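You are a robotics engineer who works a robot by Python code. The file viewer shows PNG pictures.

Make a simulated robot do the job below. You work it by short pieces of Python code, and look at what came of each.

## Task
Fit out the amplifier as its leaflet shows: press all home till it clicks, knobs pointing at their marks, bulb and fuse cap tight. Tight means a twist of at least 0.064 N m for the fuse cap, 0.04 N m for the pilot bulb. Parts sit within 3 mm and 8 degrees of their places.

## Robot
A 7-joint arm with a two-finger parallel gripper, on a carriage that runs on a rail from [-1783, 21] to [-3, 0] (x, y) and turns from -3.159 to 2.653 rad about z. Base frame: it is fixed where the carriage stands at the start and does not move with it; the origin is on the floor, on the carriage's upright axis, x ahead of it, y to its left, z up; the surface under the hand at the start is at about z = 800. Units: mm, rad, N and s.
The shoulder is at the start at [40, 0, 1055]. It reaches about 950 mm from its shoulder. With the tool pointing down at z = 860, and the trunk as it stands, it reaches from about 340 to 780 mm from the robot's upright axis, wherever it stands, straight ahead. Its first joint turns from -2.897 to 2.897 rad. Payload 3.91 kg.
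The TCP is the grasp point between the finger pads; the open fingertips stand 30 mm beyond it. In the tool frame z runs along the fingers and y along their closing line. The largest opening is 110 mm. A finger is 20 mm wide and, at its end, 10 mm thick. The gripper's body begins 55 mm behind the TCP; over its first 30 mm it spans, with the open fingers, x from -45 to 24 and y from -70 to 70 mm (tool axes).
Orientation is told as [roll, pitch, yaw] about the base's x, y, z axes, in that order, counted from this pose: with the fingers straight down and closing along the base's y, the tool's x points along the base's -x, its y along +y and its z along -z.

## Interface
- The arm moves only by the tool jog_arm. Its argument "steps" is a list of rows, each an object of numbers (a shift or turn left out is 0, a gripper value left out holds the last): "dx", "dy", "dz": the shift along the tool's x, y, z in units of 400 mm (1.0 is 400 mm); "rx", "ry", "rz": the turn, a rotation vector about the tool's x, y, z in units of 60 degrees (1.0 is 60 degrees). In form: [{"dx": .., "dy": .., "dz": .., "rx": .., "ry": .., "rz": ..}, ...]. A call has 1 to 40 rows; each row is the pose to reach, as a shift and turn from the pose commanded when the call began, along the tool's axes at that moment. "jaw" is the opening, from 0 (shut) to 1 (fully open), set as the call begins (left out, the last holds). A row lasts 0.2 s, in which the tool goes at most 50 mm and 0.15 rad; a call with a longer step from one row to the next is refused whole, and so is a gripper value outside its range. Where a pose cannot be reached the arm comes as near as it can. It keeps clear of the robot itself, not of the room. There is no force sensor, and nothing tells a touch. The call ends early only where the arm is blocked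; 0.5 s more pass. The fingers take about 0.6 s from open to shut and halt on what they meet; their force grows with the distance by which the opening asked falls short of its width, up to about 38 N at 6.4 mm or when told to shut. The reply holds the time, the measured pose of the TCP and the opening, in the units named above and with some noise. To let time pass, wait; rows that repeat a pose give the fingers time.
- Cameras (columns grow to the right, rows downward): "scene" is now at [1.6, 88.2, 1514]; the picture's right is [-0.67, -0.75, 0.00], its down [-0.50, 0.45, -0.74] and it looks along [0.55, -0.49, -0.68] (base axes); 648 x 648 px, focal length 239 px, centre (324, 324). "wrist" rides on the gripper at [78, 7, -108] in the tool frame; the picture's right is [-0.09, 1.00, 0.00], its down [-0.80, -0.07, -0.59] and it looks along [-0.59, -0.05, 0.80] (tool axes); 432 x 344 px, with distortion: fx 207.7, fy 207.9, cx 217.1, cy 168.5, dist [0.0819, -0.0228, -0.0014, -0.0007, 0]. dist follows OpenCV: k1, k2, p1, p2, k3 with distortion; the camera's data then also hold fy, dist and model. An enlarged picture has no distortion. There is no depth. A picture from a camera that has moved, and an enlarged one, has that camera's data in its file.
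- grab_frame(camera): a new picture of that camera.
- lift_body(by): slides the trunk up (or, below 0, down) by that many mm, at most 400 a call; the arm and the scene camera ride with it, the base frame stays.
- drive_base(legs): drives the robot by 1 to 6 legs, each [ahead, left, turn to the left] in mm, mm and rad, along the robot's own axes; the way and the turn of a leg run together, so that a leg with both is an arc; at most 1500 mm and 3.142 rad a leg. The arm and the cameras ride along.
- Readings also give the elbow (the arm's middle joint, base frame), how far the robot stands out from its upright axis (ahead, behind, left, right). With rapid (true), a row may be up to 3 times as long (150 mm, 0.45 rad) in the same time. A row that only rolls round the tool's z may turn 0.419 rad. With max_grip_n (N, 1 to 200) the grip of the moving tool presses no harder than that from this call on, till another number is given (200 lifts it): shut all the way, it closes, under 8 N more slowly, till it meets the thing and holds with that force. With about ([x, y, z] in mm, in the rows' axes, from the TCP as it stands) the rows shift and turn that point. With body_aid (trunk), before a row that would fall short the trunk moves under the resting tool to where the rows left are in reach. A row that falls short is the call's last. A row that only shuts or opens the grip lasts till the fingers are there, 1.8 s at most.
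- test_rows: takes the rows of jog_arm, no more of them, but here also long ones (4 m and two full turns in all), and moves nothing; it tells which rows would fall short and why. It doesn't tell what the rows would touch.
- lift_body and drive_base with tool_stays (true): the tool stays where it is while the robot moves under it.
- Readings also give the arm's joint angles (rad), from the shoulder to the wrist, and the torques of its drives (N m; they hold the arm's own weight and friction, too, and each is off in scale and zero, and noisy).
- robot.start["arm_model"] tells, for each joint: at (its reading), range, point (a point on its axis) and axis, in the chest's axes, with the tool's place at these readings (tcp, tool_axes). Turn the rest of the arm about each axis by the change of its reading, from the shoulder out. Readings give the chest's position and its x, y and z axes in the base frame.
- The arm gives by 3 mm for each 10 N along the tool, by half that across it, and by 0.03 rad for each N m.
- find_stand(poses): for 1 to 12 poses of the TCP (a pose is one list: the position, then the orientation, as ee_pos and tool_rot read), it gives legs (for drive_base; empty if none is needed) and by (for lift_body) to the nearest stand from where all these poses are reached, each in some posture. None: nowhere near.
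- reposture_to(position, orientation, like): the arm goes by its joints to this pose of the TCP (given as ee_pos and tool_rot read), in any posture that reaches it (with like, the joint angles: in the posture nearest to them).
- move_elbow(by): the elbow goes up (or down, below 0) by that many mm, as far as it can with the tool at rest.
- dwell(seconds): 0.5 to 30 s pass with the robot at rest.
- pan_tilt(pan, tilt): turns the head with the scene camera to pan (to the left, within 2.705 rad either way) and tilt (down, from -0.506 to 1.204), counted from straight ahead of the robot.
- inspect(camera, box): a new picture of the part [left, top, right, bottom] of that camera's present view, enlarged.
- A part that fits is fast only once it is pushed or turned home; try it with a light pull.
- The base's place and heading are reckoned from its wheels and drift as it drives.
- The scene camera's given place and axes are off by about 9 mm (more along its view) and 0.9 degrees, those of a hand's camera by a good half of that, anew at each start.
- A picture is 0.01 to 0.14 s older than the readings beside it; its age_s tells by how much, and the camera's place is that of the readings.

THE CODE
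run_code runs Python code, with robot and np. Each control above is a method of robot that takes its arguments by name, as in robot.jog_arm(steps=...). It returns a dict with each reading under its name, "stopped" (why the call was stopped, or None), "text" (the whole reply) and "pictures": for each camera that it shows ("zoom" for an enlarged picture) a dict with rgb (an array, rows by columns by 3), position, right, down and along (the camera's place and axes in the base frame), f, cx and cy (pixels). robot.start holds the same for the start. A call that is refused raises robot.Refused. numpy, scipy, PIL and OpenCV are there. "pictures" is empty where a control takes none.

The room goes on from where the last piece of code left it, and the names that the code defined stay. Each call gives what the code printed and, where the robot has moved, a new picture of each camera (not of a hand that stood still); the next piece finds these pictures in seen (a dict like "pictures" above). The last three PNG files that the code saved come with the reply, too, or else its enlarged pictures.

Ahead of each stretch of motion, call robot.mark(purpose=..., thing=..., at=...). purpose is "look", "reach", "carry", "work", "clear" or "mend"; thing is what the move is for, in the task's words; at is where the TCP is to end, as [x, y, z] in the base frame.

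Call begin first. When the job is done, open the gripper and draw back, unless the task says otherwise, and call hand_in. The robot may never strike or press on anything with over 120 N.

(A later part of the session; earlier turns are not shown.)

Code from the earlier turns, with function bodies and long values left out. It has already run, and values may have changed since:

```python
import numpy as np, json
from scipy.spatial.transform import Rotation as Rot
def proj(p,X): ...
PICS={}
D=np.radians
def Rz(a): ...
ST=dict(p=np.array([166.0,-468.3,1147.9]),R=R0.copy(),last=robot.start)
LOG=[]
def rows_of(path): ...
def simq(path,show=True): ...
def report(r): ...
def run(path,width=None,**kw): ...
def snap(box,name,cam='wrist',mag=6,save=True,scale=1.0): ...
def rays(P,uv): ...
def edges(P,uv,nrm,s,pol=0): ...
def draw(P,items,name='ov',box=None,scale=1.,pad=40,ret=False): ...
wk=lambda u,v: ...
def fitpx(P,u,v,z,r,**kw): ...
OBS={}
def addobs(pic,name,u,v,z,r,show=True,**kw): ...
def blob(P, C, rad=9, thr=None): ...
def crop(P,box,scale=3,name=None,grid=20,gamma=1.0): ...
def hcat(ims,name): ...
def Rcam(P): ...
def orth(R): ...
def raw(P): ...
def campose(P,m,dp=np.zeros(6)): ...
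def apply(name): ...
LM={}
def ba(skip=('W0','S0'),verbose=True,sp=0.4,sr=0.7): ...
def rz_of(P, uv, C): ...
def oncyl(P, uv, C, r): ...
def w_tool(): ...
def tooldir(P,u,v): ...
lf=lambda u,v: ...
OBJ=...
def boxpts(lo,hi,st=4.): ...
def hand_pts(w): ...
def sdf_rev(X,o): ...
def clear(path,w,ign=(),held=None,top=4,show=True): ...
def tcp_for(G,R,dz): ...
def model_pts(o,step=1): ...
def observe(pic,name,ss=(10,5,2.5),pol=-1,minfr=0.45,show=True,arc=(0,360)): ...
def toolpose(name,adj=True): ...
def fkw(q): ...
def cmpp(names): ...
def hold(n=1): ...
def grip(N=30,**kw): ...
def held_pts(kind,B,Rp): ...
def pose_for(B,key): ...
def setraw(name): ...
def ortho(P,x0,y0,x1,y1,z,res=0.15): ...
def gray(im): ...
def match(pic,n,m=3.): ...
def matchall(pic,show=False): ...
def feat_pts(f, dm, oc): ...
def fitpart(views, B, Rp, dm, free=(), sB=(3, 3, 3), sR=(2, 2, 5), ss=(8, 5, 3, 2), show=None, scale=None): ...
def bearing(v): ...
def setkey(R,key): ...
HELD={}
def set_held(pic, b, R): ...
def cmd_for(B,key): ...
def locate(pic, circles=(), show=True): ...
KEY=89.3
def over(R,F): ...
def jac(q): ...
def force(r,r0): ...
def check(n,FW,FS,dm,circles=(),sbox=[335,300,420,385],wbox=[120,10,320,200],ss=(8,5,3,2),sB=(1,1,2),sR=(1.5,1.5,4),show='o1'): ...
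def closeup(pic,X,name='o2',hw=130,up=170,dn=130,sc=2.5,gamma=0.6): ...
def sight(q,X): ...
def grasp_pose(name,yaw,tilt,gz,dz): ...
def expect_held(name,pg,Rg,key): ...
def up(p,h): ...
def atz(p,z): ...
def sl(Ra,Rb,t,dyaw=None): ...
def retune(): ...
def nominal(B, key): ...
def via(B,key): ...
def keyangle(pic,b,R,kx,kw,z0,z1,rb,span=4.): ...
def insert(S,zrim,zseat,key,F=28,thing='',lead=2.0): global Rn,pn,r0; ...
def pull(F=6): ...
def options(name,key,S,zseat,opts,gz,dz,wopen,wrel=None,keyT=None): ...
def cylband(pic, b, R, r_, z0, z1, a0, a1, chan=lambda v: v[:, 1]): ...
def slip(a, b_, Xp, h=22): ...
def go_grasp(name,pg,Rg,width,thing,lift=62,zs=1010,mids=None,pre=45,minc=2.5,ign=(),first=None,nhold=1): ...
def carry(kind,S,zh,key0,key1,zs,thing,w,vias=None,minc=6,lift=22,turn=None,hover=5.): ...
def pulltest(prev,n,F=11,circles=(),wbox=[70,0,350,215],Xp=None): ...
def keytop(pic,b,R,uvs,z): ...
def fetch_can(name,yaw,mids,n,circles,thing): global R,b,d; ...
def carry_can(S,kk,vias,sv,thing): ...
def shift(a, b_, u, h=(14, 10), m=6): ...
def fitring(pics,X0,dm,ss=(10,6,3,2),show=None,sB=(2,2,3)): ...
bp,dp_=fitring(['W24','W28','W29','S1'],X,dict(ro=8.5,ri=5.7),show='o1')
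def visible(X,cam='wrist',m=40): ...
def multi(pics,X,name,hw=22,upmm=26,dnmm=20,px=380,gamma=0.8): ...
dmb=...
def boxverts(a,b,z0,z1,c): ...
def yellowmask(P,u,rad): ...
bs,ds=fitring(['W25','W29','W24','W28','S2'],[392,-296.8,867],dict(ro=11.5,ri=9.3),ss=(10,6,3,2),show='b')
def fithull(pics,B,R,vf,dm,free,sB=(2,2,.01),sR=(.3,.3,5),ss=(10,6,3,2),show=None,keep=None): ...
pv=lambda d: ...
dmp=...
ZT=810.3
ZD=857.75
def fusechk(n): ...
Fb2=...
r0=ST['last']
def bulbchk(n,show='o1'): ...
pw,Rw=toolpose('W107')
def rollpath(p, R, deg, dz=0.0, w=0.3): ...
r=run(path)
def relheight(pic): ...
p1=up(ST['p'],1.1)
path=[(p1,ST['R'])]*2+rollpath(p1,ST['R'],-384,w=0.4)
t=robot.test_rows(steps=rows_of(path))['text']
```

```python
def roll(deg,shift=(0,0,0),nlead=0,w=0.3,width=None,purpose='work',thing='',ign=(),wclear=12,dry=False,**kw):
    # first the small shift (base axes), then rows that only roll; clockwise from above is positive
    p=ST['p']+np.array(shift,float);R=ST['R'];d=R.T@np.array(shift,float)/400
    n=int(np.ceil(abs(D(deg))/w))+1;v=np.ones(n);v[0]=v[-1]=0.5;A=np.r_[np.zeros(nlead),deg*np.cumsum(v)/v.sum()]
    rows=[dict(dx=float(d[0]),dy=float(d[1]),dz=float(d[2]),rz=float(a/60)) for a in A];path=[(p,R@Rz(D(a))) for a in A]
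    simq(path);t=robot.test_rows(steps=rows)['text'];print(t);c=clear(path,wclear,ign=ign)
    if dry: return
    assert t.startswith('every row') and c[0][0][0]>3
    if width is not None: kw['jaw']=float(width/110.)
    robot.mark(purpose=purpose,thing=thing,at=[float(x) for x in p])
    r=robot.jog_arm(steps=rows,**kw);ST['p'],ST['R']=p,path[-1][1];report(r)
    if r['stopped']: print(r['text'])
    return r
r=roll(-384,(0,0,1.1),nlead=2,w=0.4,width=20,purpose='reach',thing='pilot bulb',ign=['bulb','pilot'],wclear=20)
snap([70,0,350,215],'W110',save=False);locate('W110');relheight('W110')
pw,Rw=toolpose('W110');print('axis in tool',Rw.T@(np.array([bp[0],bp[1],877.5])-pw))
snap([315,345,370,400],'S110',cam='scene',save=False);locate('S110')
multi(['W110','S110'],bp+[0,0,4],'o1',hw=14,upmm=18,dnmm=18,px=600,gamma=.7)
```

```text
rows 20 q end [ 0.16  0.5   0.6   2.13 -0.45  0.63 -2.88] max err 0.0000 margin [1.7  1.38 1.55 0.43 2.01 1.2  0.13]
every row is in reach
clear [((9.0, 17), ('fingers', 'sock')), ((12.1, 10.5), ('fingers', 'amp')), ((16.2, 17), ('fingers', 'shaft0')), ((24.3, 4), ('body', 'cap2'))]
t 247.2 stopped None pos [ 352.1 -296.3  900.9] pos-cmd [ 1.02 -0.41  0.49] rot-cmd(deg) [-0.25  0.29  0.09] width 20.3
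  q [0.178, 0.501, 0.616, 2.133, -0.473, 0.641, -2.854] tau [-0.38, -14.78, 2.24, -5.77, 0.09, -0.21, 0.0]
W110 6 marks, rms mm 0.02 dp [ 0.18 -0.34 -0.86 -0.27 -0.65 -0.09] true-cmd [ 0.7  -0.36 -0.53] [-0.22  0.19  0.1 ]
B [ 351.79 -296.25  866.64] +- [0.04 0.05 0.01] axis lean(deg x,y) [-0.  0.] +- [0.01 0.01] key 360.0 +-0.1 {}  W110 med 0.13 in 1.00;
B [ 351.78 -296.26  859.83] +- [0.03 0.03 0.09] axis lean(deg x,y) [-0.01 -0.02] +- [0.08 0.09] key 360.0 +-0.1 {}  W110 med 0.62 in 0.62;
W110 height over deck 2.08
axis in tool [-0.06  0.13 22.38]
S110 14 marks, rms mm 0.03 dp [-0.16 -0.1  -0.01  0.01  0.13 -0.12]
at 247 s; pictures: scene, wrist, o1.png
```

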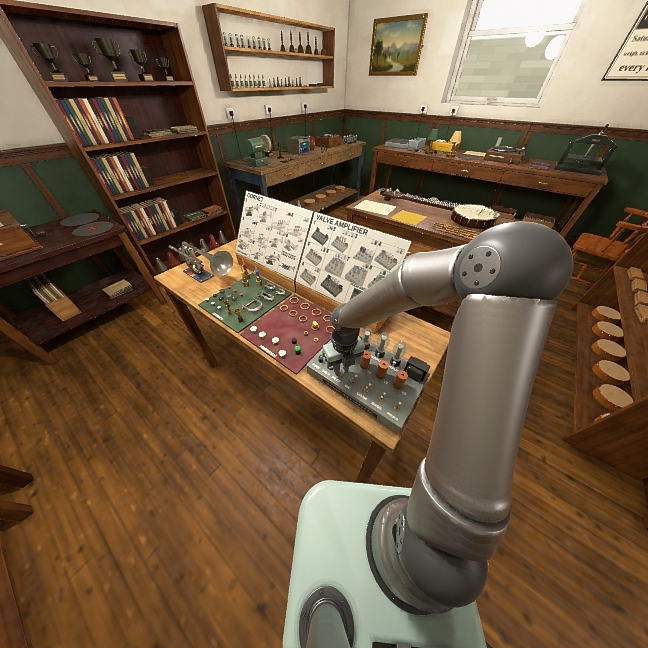

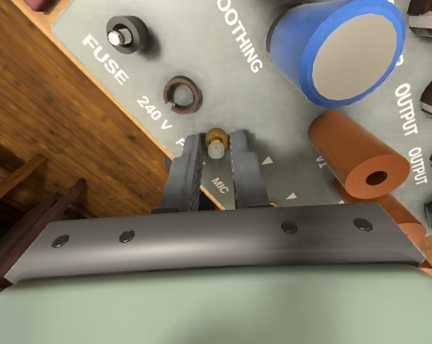

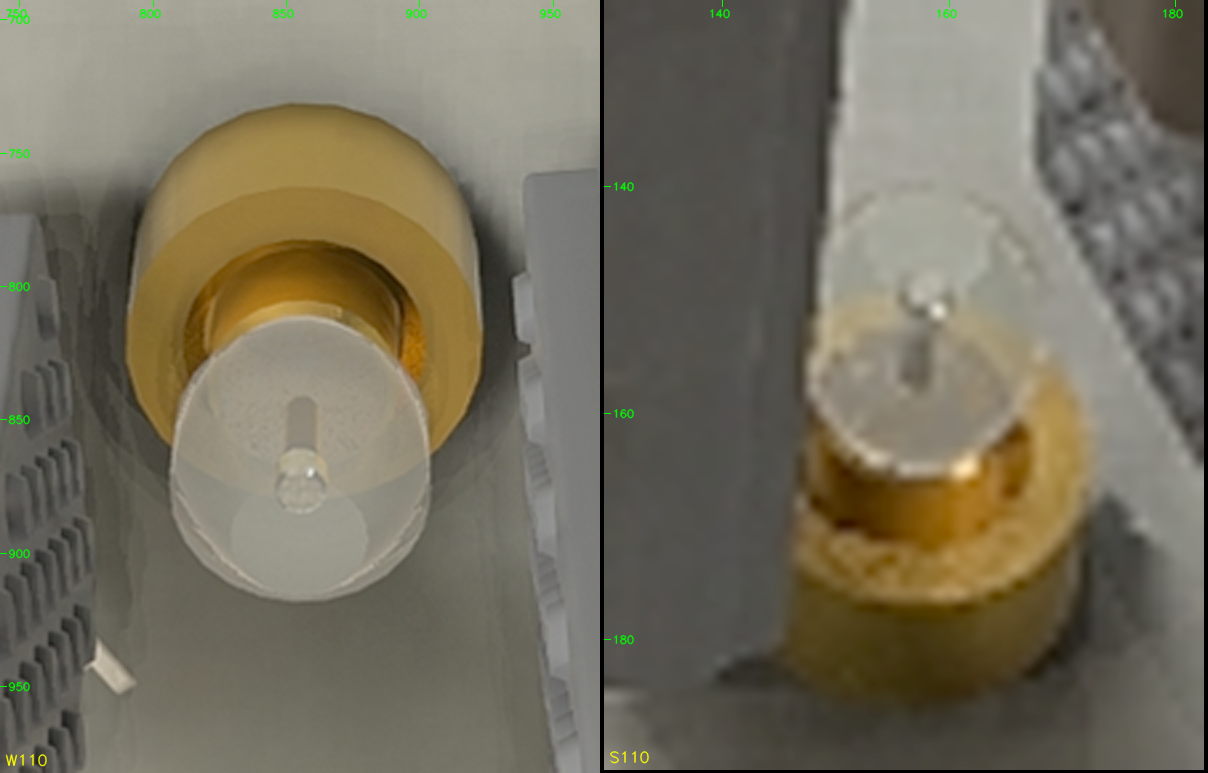

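```python
robot.mark(purpose='work',thing='pilot bulb',at=ST['p'].tolist())
r=grip(13);r0=r
r=roll(300,(0,0,-2.2),nlead=1,w=0.33,thing='pilot bulb',ign=['bulb','pilot'])
snap([70,0,350,215],'W111',save=False);locate('W111');relheight('W111')
multi(['W110','W111'],bp+[0,0,4],'o1',hw=11,upmm=14,dnmm=16,px=700,gamma=.9)
```

```text
t 248.1 stopped None pos [ 351.9 -296.7  900.9] pos-cmd [ 0.82 -0.81  0.49] rot-cmd(deg) [ 0.1  -0.13  0.15] width 10.3
  q [0.187, 0.503, 0.621, 2.133, -0.468, 0.635, -2.862] tau [0.5, -14.49, 2.94, -5.75, 0.06, -0.03, -0.08]
rows 18 q end [-0.91  0.52 -0.67  2.14  0.56  0.66  1.46] max err 0.0000 margin [1.96 1.54 1.89 0.43 2.31 1.35 0.15]
every row is in reach
clear [((10.0, 14), ('fingers', 'amp')), ((11.4, 15), ('fingers', 'sock')), ((18.2, 2), ('fingers', 'shaft0')), ((22.1, 8.5), ('body', 'cap2'))]
t 252.2 stopped None pos [ 352.3 -295.8  900.6] pos-cmd [1.22 0.09 2.39] rot-cmd(deg) [-0.14  0.15  0.04] width 10.3
  q [-0.852, 0.501, -0.602, 2.133, 0.489, 0.639, 1.522] tau [-0.22, -15.29, -2.43, -5.09, 0.06, -0.1, 0.0]
W111 6 marks, rms mm 0.03 dp [-0.01 -0.68 -1.46 -0.18 -0.51 -1.05] true-cmd [ 0.72 -0.5   0.24] [-0.17  0.06  0.01]
B [ 351.76 -296.28  866.64] +- [0.05 0.06 0.01] axis lean(deg x,y) [-0. -0.] +- [0.01 0.01] key 0.0 +-0.1 {}  W111 med 0.18 in 0.84;
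B [ 351.77 -296.31  858.27] +- [0.03 0.03 0.09] axis lean(deg x,y) [ 0.05 -0.11] +- [0.08 0.09] key 0.0 +-0.1 {}  W111 med 0.77 in 0.57;
W111 height over deck 0.52
at 252 s; pictures: scene, wrist, o1.png
```

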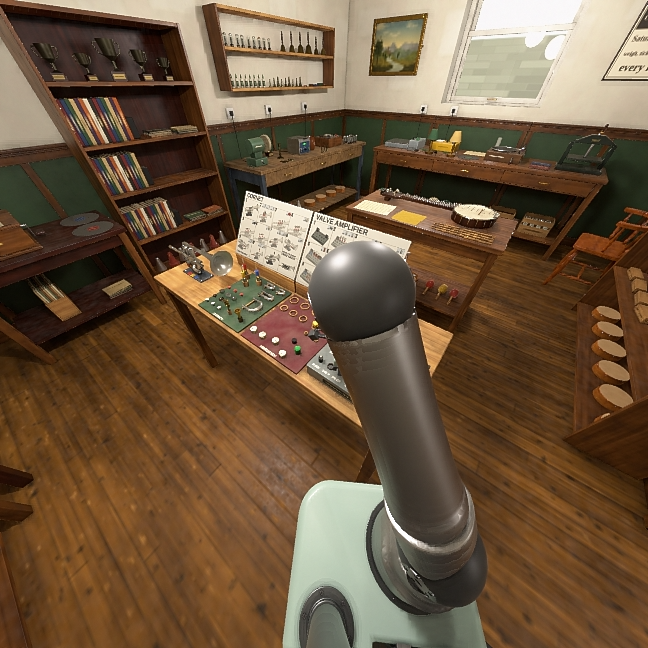

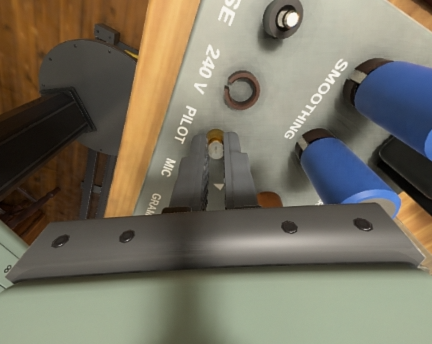

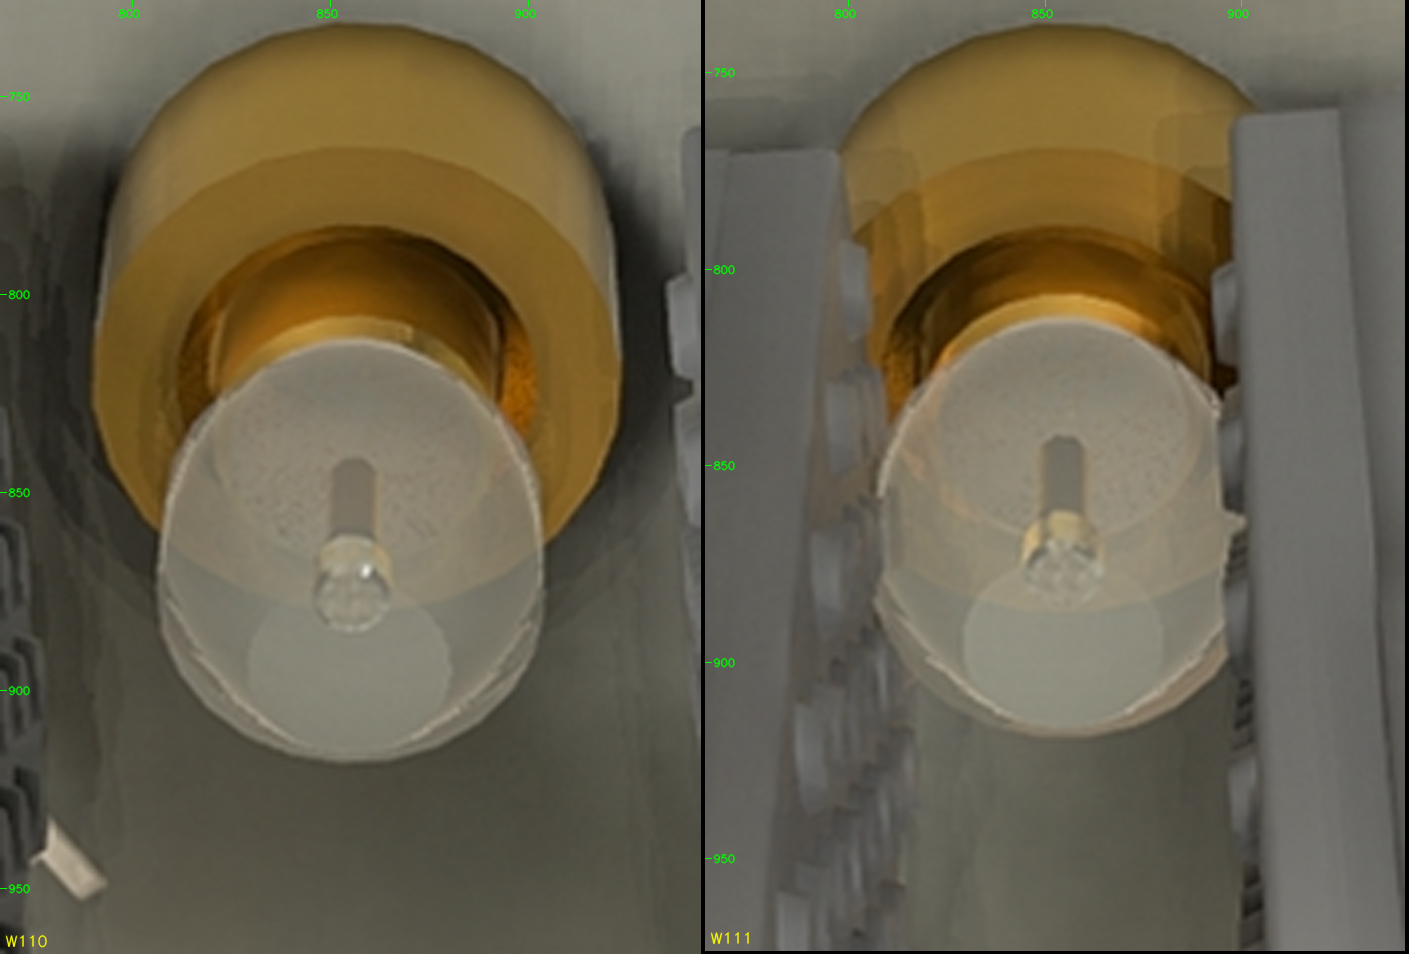

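```python
r=roll(96,(0,0,-1.2),nlead=1,w=0.22,thing='pilot bulb',ign=['bulb','pilot'])
snap([70,0,350,215],'W112',save=False);locate('W112');relheight('W112')
multi(['W111','W112'],bp+[0,0,4],'o1',hw=11,upmm=14,dnmm=16,px=700,gamma=.9)
print([ (round(l['time_s'],1),l['joint torques'][6]) for l in LOG[-25:]])
```

```text
rows 10 q end [-1.14  0.67 -0.98  2.14  0.84  0.78  2.9 ] max err 0.0000 margin [1.73 1.39 1.58 0.43 2.02 1.22 0.1 ]
every row is in reach
clear [((8.8, 6), ('fingers', 'amp')), ((11.2, 8), ('fingers', 'sock')), ((17.8, 7.5), ('fingers', 'shaft0')), ((20.9, 3.5), ('body', 'cap2'))]
t 254.6 stopped None pos [ 351.8 -296.3  900.2] pos-cmd [ 0.72 -0.41  3.19] rot-cmd(deg) [-0.06 -0.31 -0.06] width 10.4
  q [-1.141, 0.668, -0.99, 2.138, 0.846, 0.785, 2.892] tau [0.22, -13.4, -4.48, -4.44, 0.11, -0.33, -0.01]
W112 5 marks, rms mm 0.30 dp [ 0.44 -0.14 -0.95  0.04 -1.82  3.66] true-cmd [ 0.2  -0.84  1.12] [-0.09 -0.41  0.15]
B [ 351.67 -296.45  866.64] +- [0.07 0.05 0.01] axis lean(deg x,y) [-0.  0.] +- [0.01 0.01] key 360.0 +-0.1 {}  W112 med 0.29 in 0.79;
B [ 351.65 -296.46  857.9 ] +- [0.03 0.03 0.09] axis lean(deg x,y) [-0.09 -0.04] +- [0.1  0.08] key 360.0 +-0.1 {}  W112 med 0.77 in 0.59;
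W112 height over deck 0.15
[(206.6, -0.1), (208.8, -0.05), (211.2, 0.02), (213.0, -0.06), (214.1, -0.05), (215.2, 0.01), (217.3, -0.05), (218.6, -0.09), (219.7, -0.1), (220.9, -0.05), (223.2, -0.04), (224.5, -0.01), (225.5, -0.04), (226.8, -0.01), (227.7, -0.01), (231.4, -0.04), (232.7, -0.02), (235.6, -0.02), (236.9, -0.03), (239.9, -0.04), (242.8, -0.02), (247.2, 0.0), (248.1, -0.08), (252.2, 0.0), (254.6, -0.01)]
at 255 s; pictures: scene, wrist, o1.png
```

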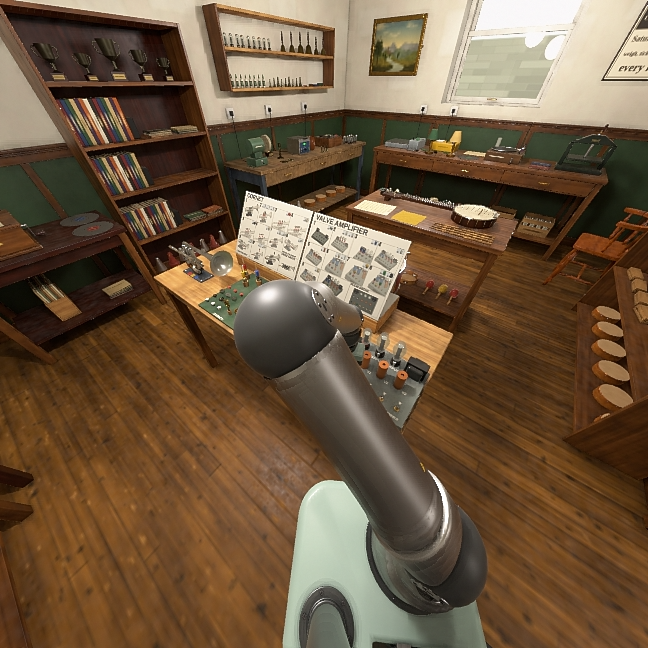

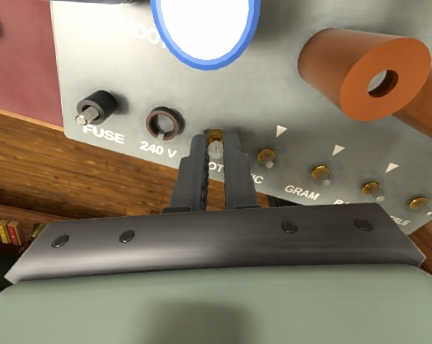

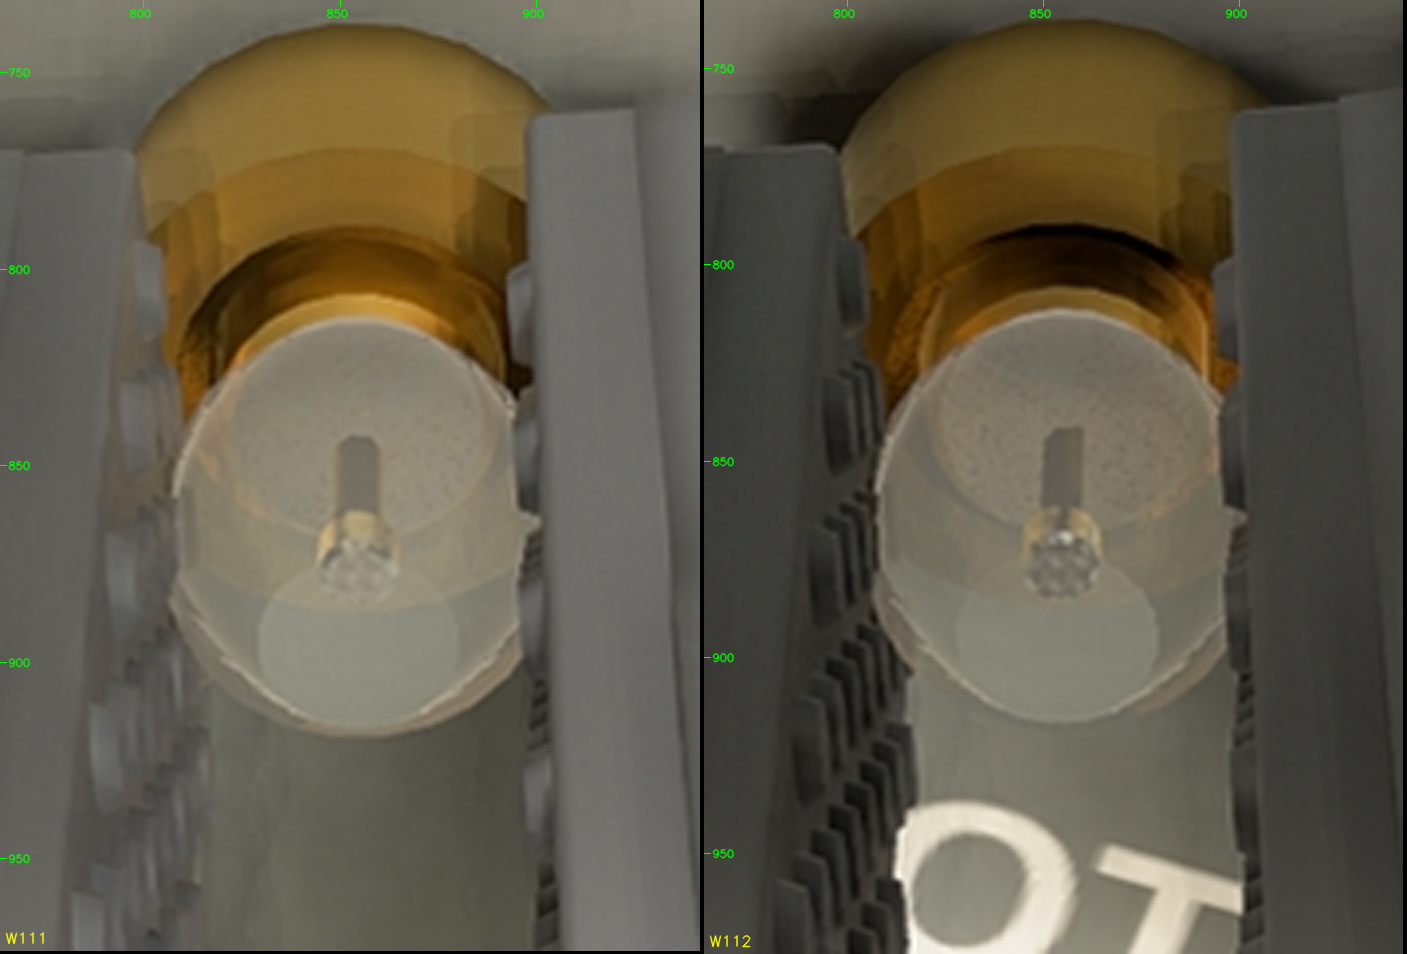

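```python
T7=[ST['last']['joint torques'][6]]
for i in range(4):
    r=robot.dwell(seconds=0.5);T7.append(r['joint torques'][6]);print(r['joint angles'][6],r['width'])
print(T7,np.mean(T7))
base=np.array([l['joint torques'][6] for l in LOG[:-1]]);print(len(base),np.median(base),1.48*np.median(np.abs(base-np.median(base))))
ims=[]
for k in ['W104','W106','W108','W109','W110','W111','W112']:
    P=PICS[k];u=np.array([P['cx'],P['cy']])+[-5,-118]
    im=crop(P,[u[0]-16,u[1]-28,u[0]+16,u[1]+34],7,None,grid=0).astype(float);im=np.clip((im-np.percentile(im,1))/(np.percentile(im,97)-np.percentile(im,1)),0,1)*255
    ims.append(im.astype(np.uint8))
hcat(ims,'o1')
```

```text
2.892 10.3
2.892 10.3
2.892 10.3
2.892 10.3
[-0.01, 0.02, 0.02, 0.0, 0.02] 0.01
119 -0.04 0.044399999999999995
at 257 s; pictures: scene, wrist, o1.png
```

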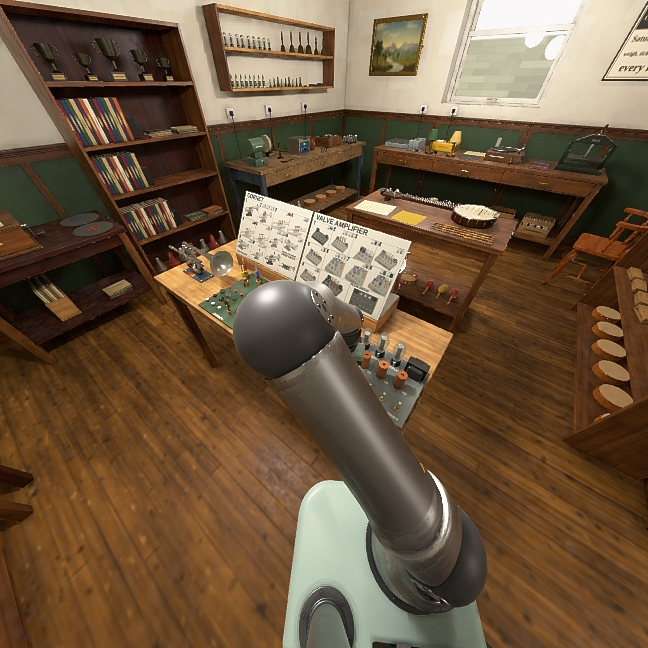

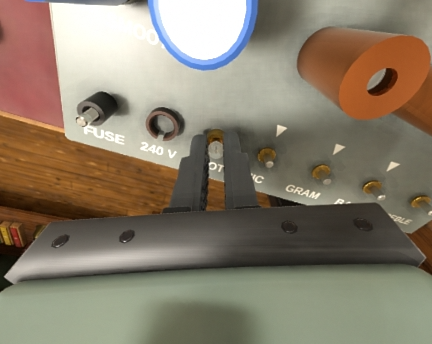

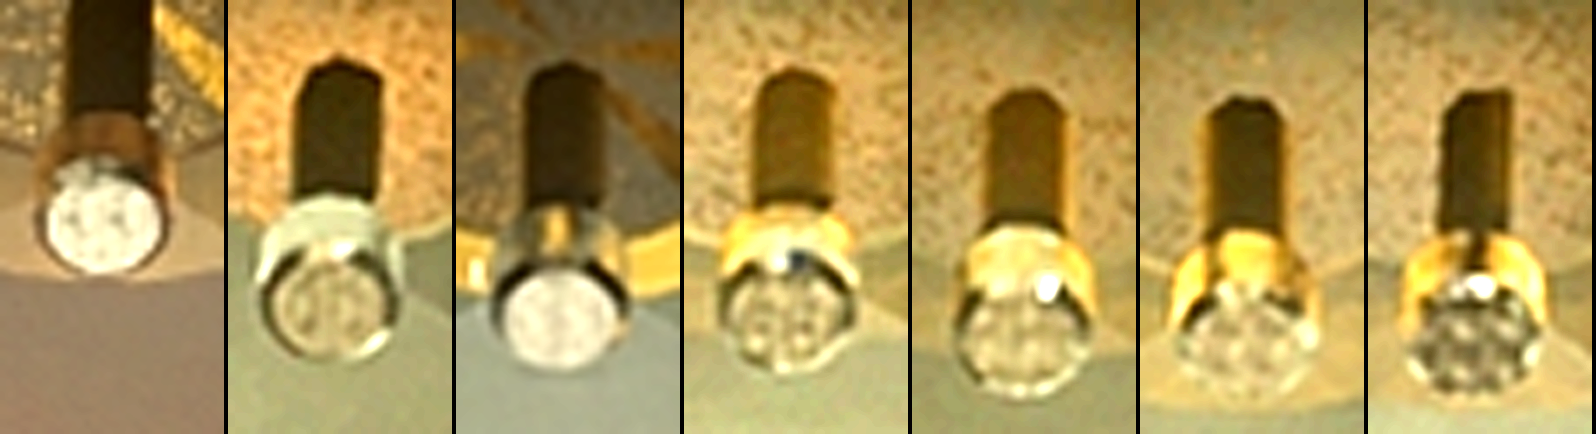

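```python
r=roll(-80,(0,0,1.6),nlead=1,w=0.4,width=17,purpose='reach',thing='pilot bulb',ign=['bulb','pilot'],wclear=17)
robot.mark(purpose='work',thing='pilot bulb',at=ST['p'].tolist())
r=grip(22)
snap([70,0,350,215],'W113',save=False);locate('W113');relheight('W113')
r=roll(50,(0,0,-0.6),nlead=0,w=0.14,thing='pilot bulb',ign=['bulb','pilot'])
snap([70,0,350,215],'W114',save=False);locate('W114');relheight('W114')
def stems(keys,name='o1'):
    ims=[]
    for k in keys:
        P=PICS[k];u=np.array([P['cx'],P['cy']])+[-5,-118]
        im=crop(P,[u[0]-22,u[1]-28,u[0]+22,u[1]+34],7,None,grid=0).astype(float);im=np.clip((im-np.percentile(im,1))/(np.percentile(im,97)-np.percentile(im,1)),0,1)*255
        ims.append(im.astype(np.uint8))
    hcat(ims,name)
stems(['W111','W112','W113','W114'])
```

```text
rows 6 q end [-0.91  0.52 -0.68  2.14  0.56  0.66  1.74] max err 0.0000 margin [1.72 1.39 1.57 0.43 2.02 1.22 0.1 ]
every row is in reach
clear [((9.4, 0.5), ('fingers', 'sock')), ((10.4, 3.5), ('fingers', 'amp')), ((16.4, 0.5), ('fingers', 'shaft0')), ((22.5, 4.5), ('body', 'cap2'))]
t 258.3 stopped None pos [ 352.4 -296.4  899.5] pos-cmd [ 1.32 -0.51  0.89] rot-cmd(deg) [-0.33 -0.09  0.11] width 17.2
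  q [-0.902, 0.518, -0.668, 2.135, 0.548, 0.651, 1.745] tau [0.27, -14.59, -2.75, -5.56, -0.04, -0.02, 0.03]
t 259.0 stopped None pos [ 352.2 -295.9  899.5] pos-cmd [ 1.12 -0.01  0.89] rot-cmd(deg) [-0.33 -0.09  0.22] width 10.4
  q [-0.904, 0.518, -0.668, 2.136, 0.548, 0.649, 1.745] tau [-0.2, -15.5, -2.86, -5.41, -0.13, -0.28, -0.05]
W113 5 marks, rms mm 0.02 dp [ 0.44 -0.16 -0.8  -0.04 -0.32 -0.33] true-cmd [ 0.6  -0.61  0.27] [-0.36 -0.17  0.2 ]
B [ 351.78 -296.29  866.64] +- [0.04 0.06 0.01] axis lean(deg x,y) [-0. -0.] +- [0.01 0.01] key 0.0 +-0.1 {}  W113 med 0.17 in 0.93;
B [ 351.78 -296.32  857.88] +- [0.03 0.03 0.09] axis lean(deg x,y) [ 0.02 -0.1 ] +- [0.09 0.1 ] key 0.0 +-0.1 {}  W113 med 0.86 in 0.58;
W113 height over deck 0.13
rows 8 q end [-1.06  0.6  -0.87  2.14  0.73  0.73  2.46] max err 0.0000 margin [1.8  1.46 1.7  0.43 2.13 1.28 0.54]
every row is in reach
clear [((9.8, 7), ('fingers', 'amp')), ((13.8, 7), ('fingers', 'sock')), ((20.2, 7), ('fingers', 'shaft0')), ((21.9, 2), ('body', 'cap2'))]
t 260.9 stopped None pos [ 352.1 -296.1  899.3] pos-cmd [ 1.02 -0.21  1.29] rot-cmd(deg) [-0.28 -0.3   0.02] width 10.4
  q [-1.068, 0.607, -0.883, 2.136, 0.745, 0.728, 2.452] tau [-0.47, -13.46, -3.75, -4.67, 0.2, -0.04, -0.01]
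W114 5 marks, rms mm 0.65 dp [ 0.42 -0.2   0.08  0.39 -1.22  4.08] true-cmd [ 0.67 -0.85  1.04] [-0.19 -0.35  0.28]
B [ 351.79 -296.34  866.64] +- [0.05 0.06 0.01] axis lean(deg x,y) [-0.  0.] +- [0.01 0.01] key 360.0 +-0.1 {}  W114 med 0.21 in 0.88;
B [ 351.79 -296.35  858.15] +- [0.03 0.03 0.09] axis lean(deg x,y) [-0.03 -0.05] +- [0.09 0.09] key 360.0 +-0.1 {}  W114 med 0.60 in 0.67;
W114 height over deck 0.40
at 261 s; pictures: scene, wrist, o1.png
```

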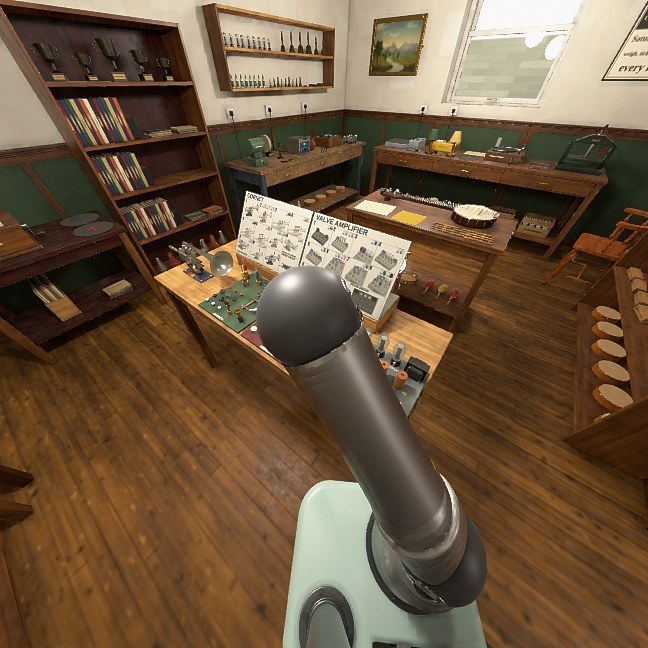

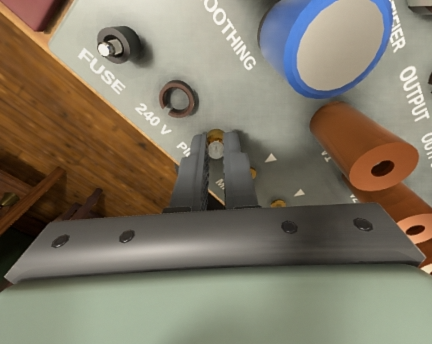

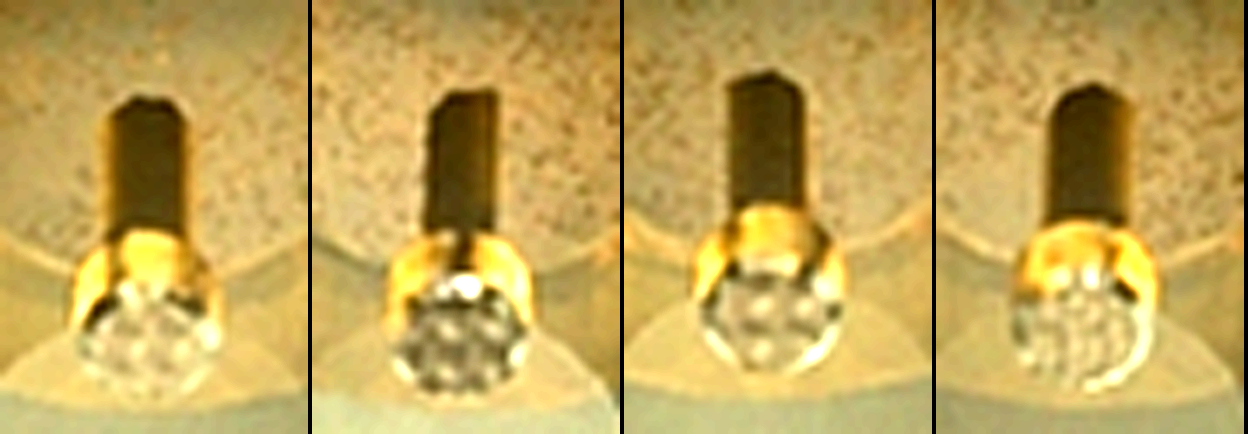

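```python
for k in['W109','W112','W114']:
    print(k,[(n[1],np.round((proj(PICS[k],LM[n[1]][:3])[0]-v['uv']),1)) for n,v in OBS.items() if n[0]==k])
multi(['W113','W114'],bp+[0,0,4],'o1',hw=11,upmm=14,dnmm=16,px=700,gamma=.9)
```

```text
W109 [('pS2', array([-11.6,  -1.6])), ('pF', array([0.2, 5.7])), ('p240', array([0.2, 1.3])), ('pt1', array([-0. , -8.3]))]
W112 [('pF', array([0.2, 4.4])), ('p240', array([-0.3,  3.1])), ('pG', array([ 1.7, -1.8])), ('pt1', array([-2.1, -0.1])), ('pt2', array([ 0. , -2.8]))]
W114 [('pS3', array([-8.1, -0.1])), ('pF', array([-0.1, 11.1])), ('p240', array([-0.3,  5.8])), ('pt1', array([ 0.5, -3.1])), ('pt2', array([ 4.9, -5. ]))]
at 261 s; pictures: o1.png
```

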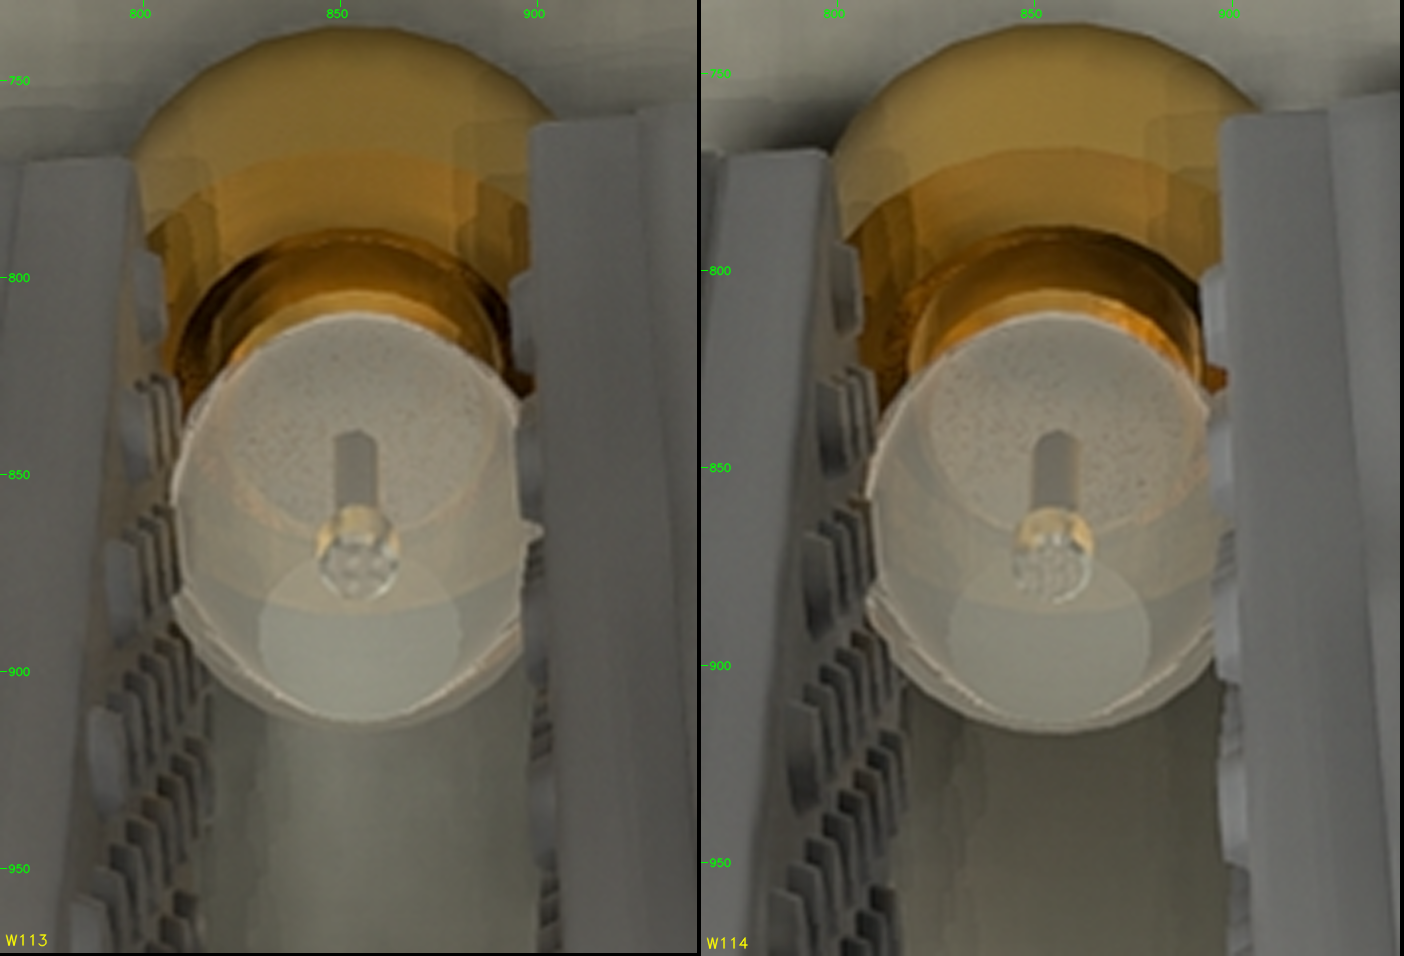

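```python
OBJ['bulb']=('bulb',bp[0],bp[1],ZD+0.1)
pg,Rg=grasp_pose('plug',159.2,0,20.5,23.5)
p0,Rc=ST['p'].copy(),ST['R'].copy();print(bearing(-Rc[:,0]))
mids=[(np.array([400,-304,948.]),sl(Rc,Rg,0.2)),(np.array([480,-325,948.]),sl(Rc,Rg,0.55)),(np.array([558,-425,915.]),sl(Rc,Rg,0.97))]
r=go_grasp('plug',pg,Rg,30,'voltage plug',lift=30,mids=mids,pre=30,minc=0.5,ign=[('fingers','pilot')],nhold=1)
snap([0,0,350,215],'W115',save=False);locate('W115',['ringA','ringB','ringC','ringD','ringE','ringO1','ringO2','ringS1','ringf'])
dmp.update(a=8.,b=12.,z0=11.95,z1=27.97,c=3.)
b,R,d=fithull(['W115'],[571.47,-441.64,ZT],Rz(D(249.2)),pv,dmp,[],sB=(1,1,.3),sR=(.1,.1,2),ss=(10,6,3,2),show='o1')
pw,Rw=toolpose('W115');print('in tool',Rw.T@(b-pw),'yaw',bearing(-Rw[:,0]))
```

```text
143.16046381593912
rows 14 q end [-0.7   1.18 -0.72  1.01  0.73  1.17  2.53] max err 0.0001 margin [1.74 0.88 1.62 0.43 2.12 0.8  0.44]
every row is in reach
clear [((0.6, 11.5), ('fingers', 'plug')), ((7.5, 13), ('fingers', 'ringp')), ((8.6, 1.5), ('fingers', 'bulb')), ((9.7, 0), ('fingers', 'amp'))]
t 264.4 stopped None pos [ 571.1 -442.5  854.6] pos-cmd [-0.17 -1.76  0.7 ] rot-cmd(deg) [-0.    0.31 -0.26] width 30.3
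  q [-0.686, 1.18, -0.703, 1.002, 0.702, 1.173, 2.546] tau [0.53, -25.8, -4.17, -6.26, 0.06, -0.18, -0.05]
W115 4 marks, rms mm 0.03 dp [-0.45 -0.08  0.48 -0.28  0.19 -0.84] true-cmd [-0.95 -1.29  1.02] [-0.05  0.26 -0.23]
B [ 571.49 -441.62  810.38] +- [0.12 0.07 0.21] lean [0. 0.] key 249.4 +-0.3 {} [('W115', 0.08)]
in tool [ 1.12 -0.91 44.53] yaw 158.96619610999733
at 264 s; pictures: scene, wrist, o1.png
```

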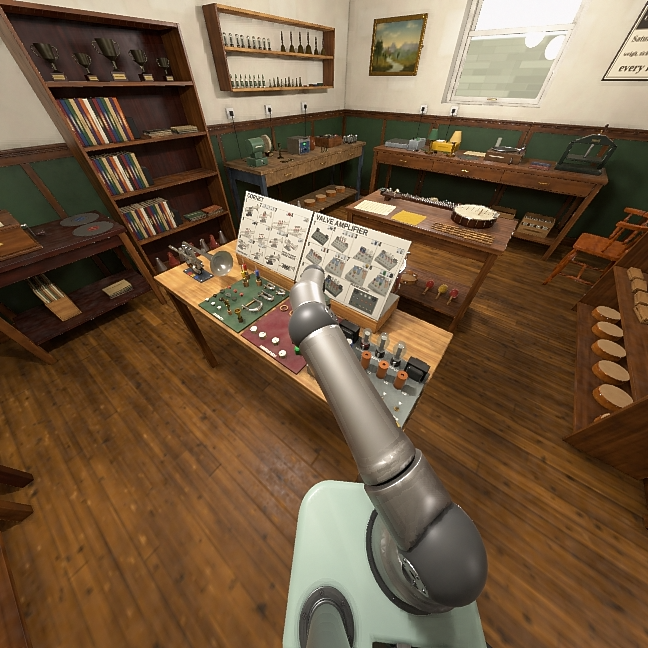

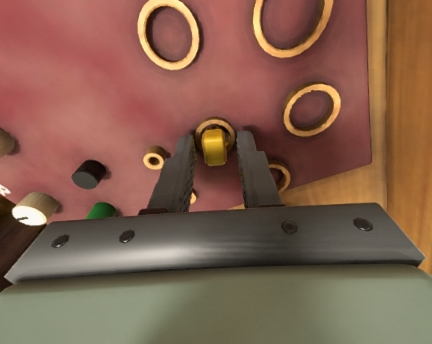

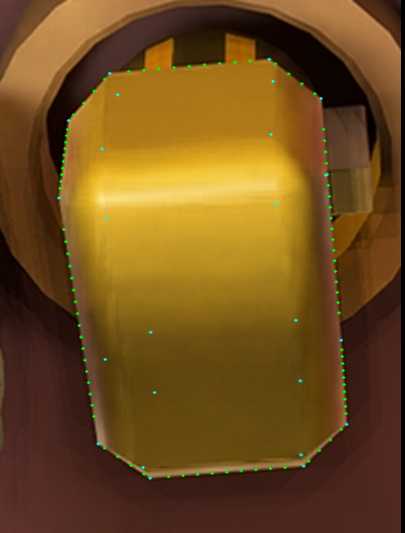

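```python
pg=ST['p']+ST['R']@np.array([1.0,-0.95,0.3])
r=run([(pg,ST['R'])]*4,width=0,max_grip_n=30)
snap([0,0,350,215],'W116',save=False);locate('W116',['ringA','ringB','ringC','ringD','ringE','ringO1','ringO2','ringS1','ringf'])
b,R,d=fithull(['W116'],[571.47,-441.64,ZT],Rz(D(249.2)),pv,dmp,[],sB=(1,1,.2),sR=(.3,.3,1),ss=(10,6,3,2),show='o1')
pw,Rw=toolpose('W116');print('in tool',Rw.T@(b-pw),'yaw',bearing(-Rw[:,0]))
```

```text
t 265.6 stopped None pos [ 572.3 -440.7  854.1] pos-cmd [-0.24 -0.49  0.5 ] rot-cmd(deg) [-0.    0.31 -0.26] width 15.0
  q [-0.686, 1.182, -0.702, 0.998, 0.702, 1.173, 2.552] tau [0.33, -26.51, -4.19, -6.67, 0.04, 0.0, -0.06]
W116 5 marks, rms mm 0.08 dp [ 0.12  0.2   0.3  -0.63 -0.69 -0.1 ] true-cmd [-0.66 -0.71  0.81] [-0.08  0.21 -0.28]
B [ 571.74 -441.12  810.31] +- [0.15 0.13 0.18] lean [ 0.03 -0.02] key 248.7 +-0.4 {} [('W116', 0.52)]
in tool [ 0.07  0.13 44.1 ] yaw 158.92228926674792
at 266 s; pictures: scene, wrist, o1.png
```

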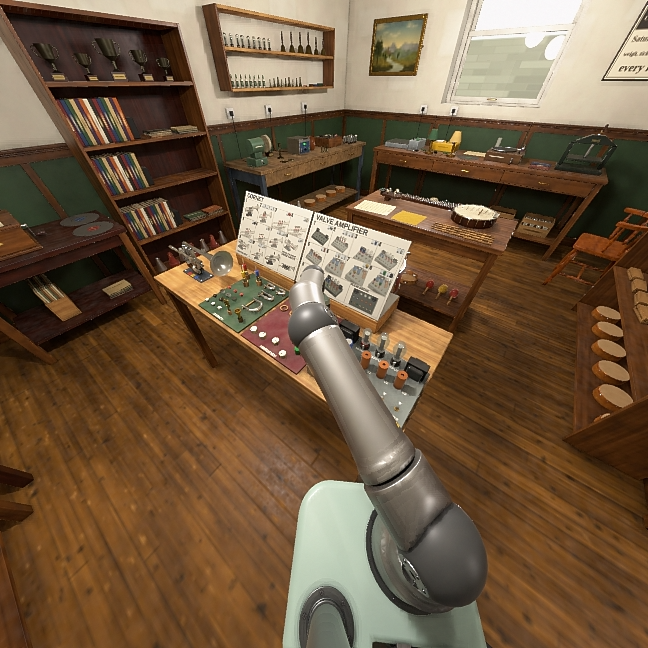

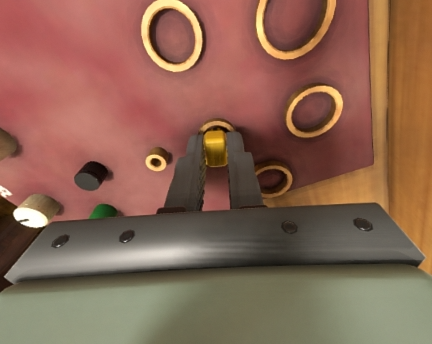

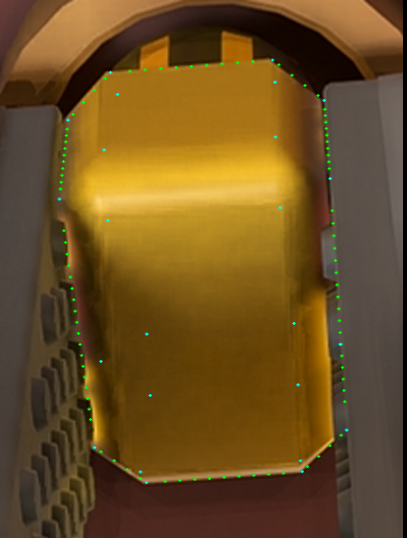

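```python
def rows_of(path):
    out=[];prev=np.zeros(3)
    for p,R in path:
        d=ST['R'].T@(p-ST['p'])/400; w=Rot.from_matrix(ST['R'].T@R).as_rotvec();a=np.linalg.norm(w)
        if a>1e-6:
            w2=w*(1-2*np.pi/a)
            if np.linalg.norm(w2-prev)<np.linalg.norm(w-prev): w=w2
        prev=w;w=w/(np.pi/3)
        out.append(dict(dx=float(d[0]),dy=float(d[1]),dz=float(d[2]),rx=float(w[0]),ry=float(w[1]),rz=float(w[2])))
    return out
set_held('W116',b,setkey(R,248.9))
IGN=[('held','plug'),('held','ringp'),('fingers','plug'),('held','sock'),('fingers','ringp')]
r=carry('plug',bs,bs[2],248.9,KEY,900,'voltage plug',16,vias=[([560,-424,862],0.1),([492,-335,903],0.5),([440,-303,908],0.8),([398,-297,896],0.97)],lift=18,hover=3.5,minc=5,turn=200.4)
snap([70,0,350,215],'W117',save=False);locate('W117');snap([305,338,360,393],'S117',cam='scene',save=False);locate('S117')
pw,Rw=toolpose('W117');X=pw+Rw@HELD['B'];print(X,X-bs)
multi(['W117','S117'],X+[0,0,6],'o1',hw=20,upmm=24,dnmm=24,px=600,gamma=.7)
```

```text
rows 29 q end [-0.43  0.46 -0.04  2.02  0.03  0.66 -0.63] max err 0.0001 margin [2.1  0.89 1.86 0.55 2.16 0.82 0.46]
every row is in reach
clear [((10.8, 23.5), ('held', 'fuse')), ((17.0, 28), ('fingers', 'sock')), ((18.4, 0), ('fingers', 'mat')), ((19.6, 25.5), ('held', 'holder'))]
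t 271.7 stopped None pos [ 393.8 -295.6  912.7] pos-cmd [ 1.21  0.55 -0.24] rot-cmd(deg) [-0.04 -0.15 -0.12] width 15.0
  q [-0.438, 0.463, -0.047, 2.016, 0.04, 0.661, -0.637] tau [0.09, -17.34, -0.12, -5.88, -0.02, -0.11, 0.0]
W117 3 marks, rms mm 0.02 dp [ 0.76 -0.94  0.77 -0.62 -0.66 -0.26] true-cmd [ 1.22 -1.26  0.69] [-0.1  -0.18 -0.11]
S117 11 marks, rms mm 0.02 dp [-0.08  0.04  0.07 -0.02  0.05  0.09] 
[ 393.99 -297.24  869.53] [ 1.16 -0.44  3.79]
at 272 s; pictures: scene, wrist, o1.png
```

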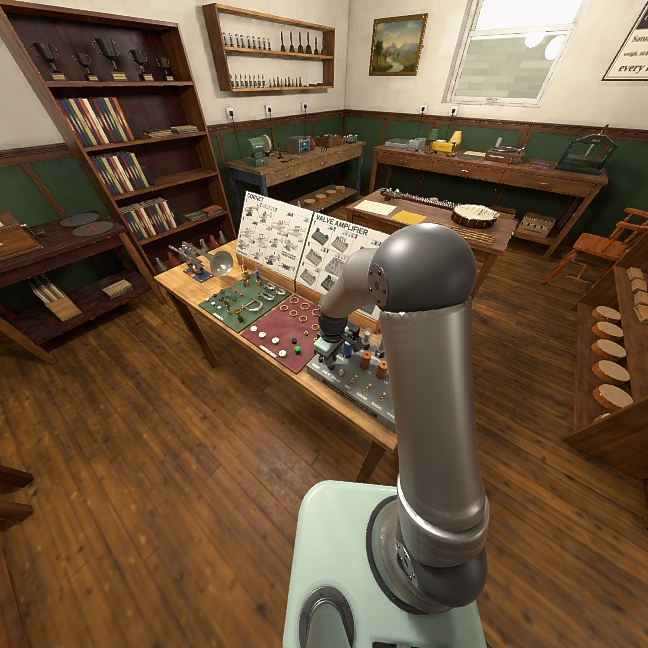

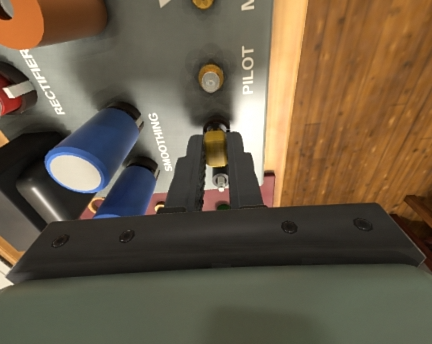

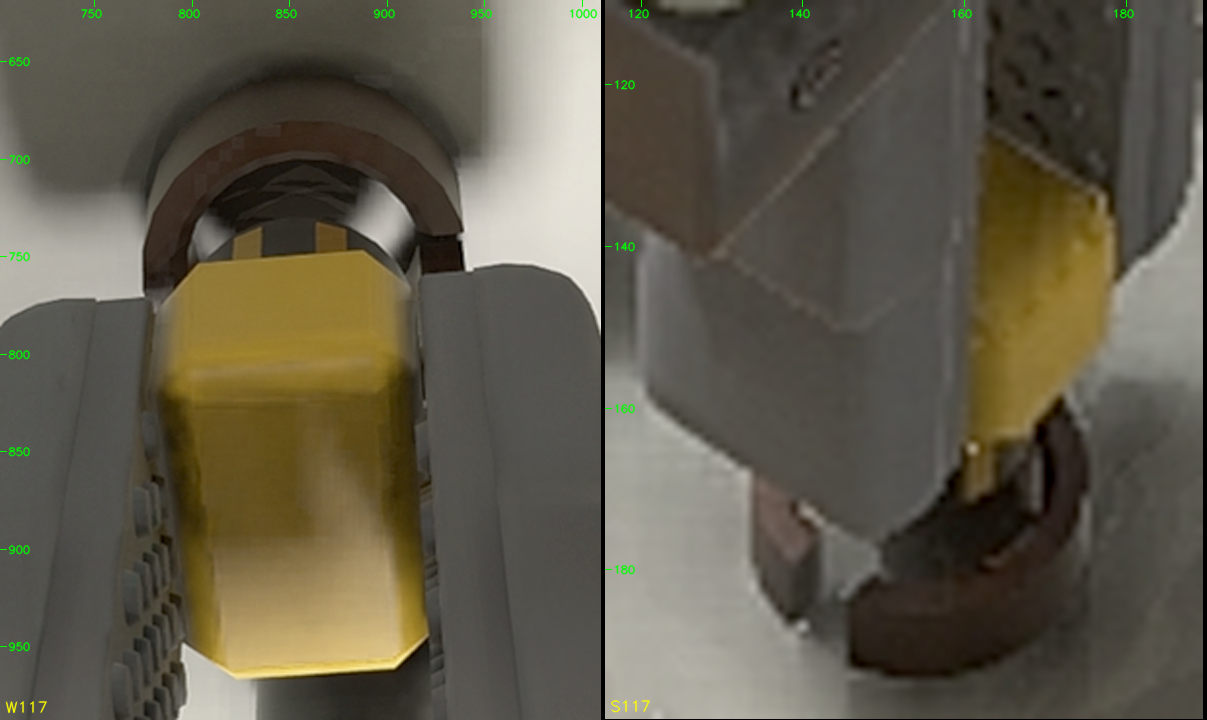

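```python
hb,_,_=fitpart({'W117':[('c',0,'ro',-70,70),('c',0,'ri',-70,70),('c',-8,'ro',-60,60)]},bs,np.eye(3),dict(ro=11.44,ri=9.23),sB=(1,1,.01),sR=(.01,.01,.1),ss=(5,3,2));print('socket seen',hb-bs)
b,R,d=fithull(['W117'],X,Rw@HELD['R'],pv,dmp,[],sB=(1,1,.15),sR=(.2,.2,.3),ss=(6,3,2));print(b-bs,Rw.T@(b-pw))
ims=[]
for k in['W106','W111','W29']:
    it=[np.array([[x,y,0] for y in np.linspace(9.3,11.3,4)])@Rz(D(KEY-90)).T+bs for x in(-2.3,2.3)]
    u=proj(PICS[k],bs+[0,10,0])[0];ims.append(draw(PICS[k],it,box=[u[0]-45,u[1]-45,u[0]+45,u[1]+45],scale=5,ret=True))
hcat(ims,'o1')
```

```text
B [ 392.66 -296.89  865.74] +- [0.04 0.05 0.01] axis lean(deg x,y) [ 0. -0.] +- [0.01 0.01] key 0.0 +-0.1 {}  W117 med 0.29 in 0.79;
socket seen [-0.16 -0.08 -0.  ]
B [ 393.93 -297.35  869.59] +- [0.12 0.09 0.14] lean [-0.2   0.14] key 89.3 +-0.3 {} [('W117', 0.59)]
[ 1.1  -0.54  3.86] [ 0.14  0.02 44.04]
at 272 s; pictures: o1.png
```

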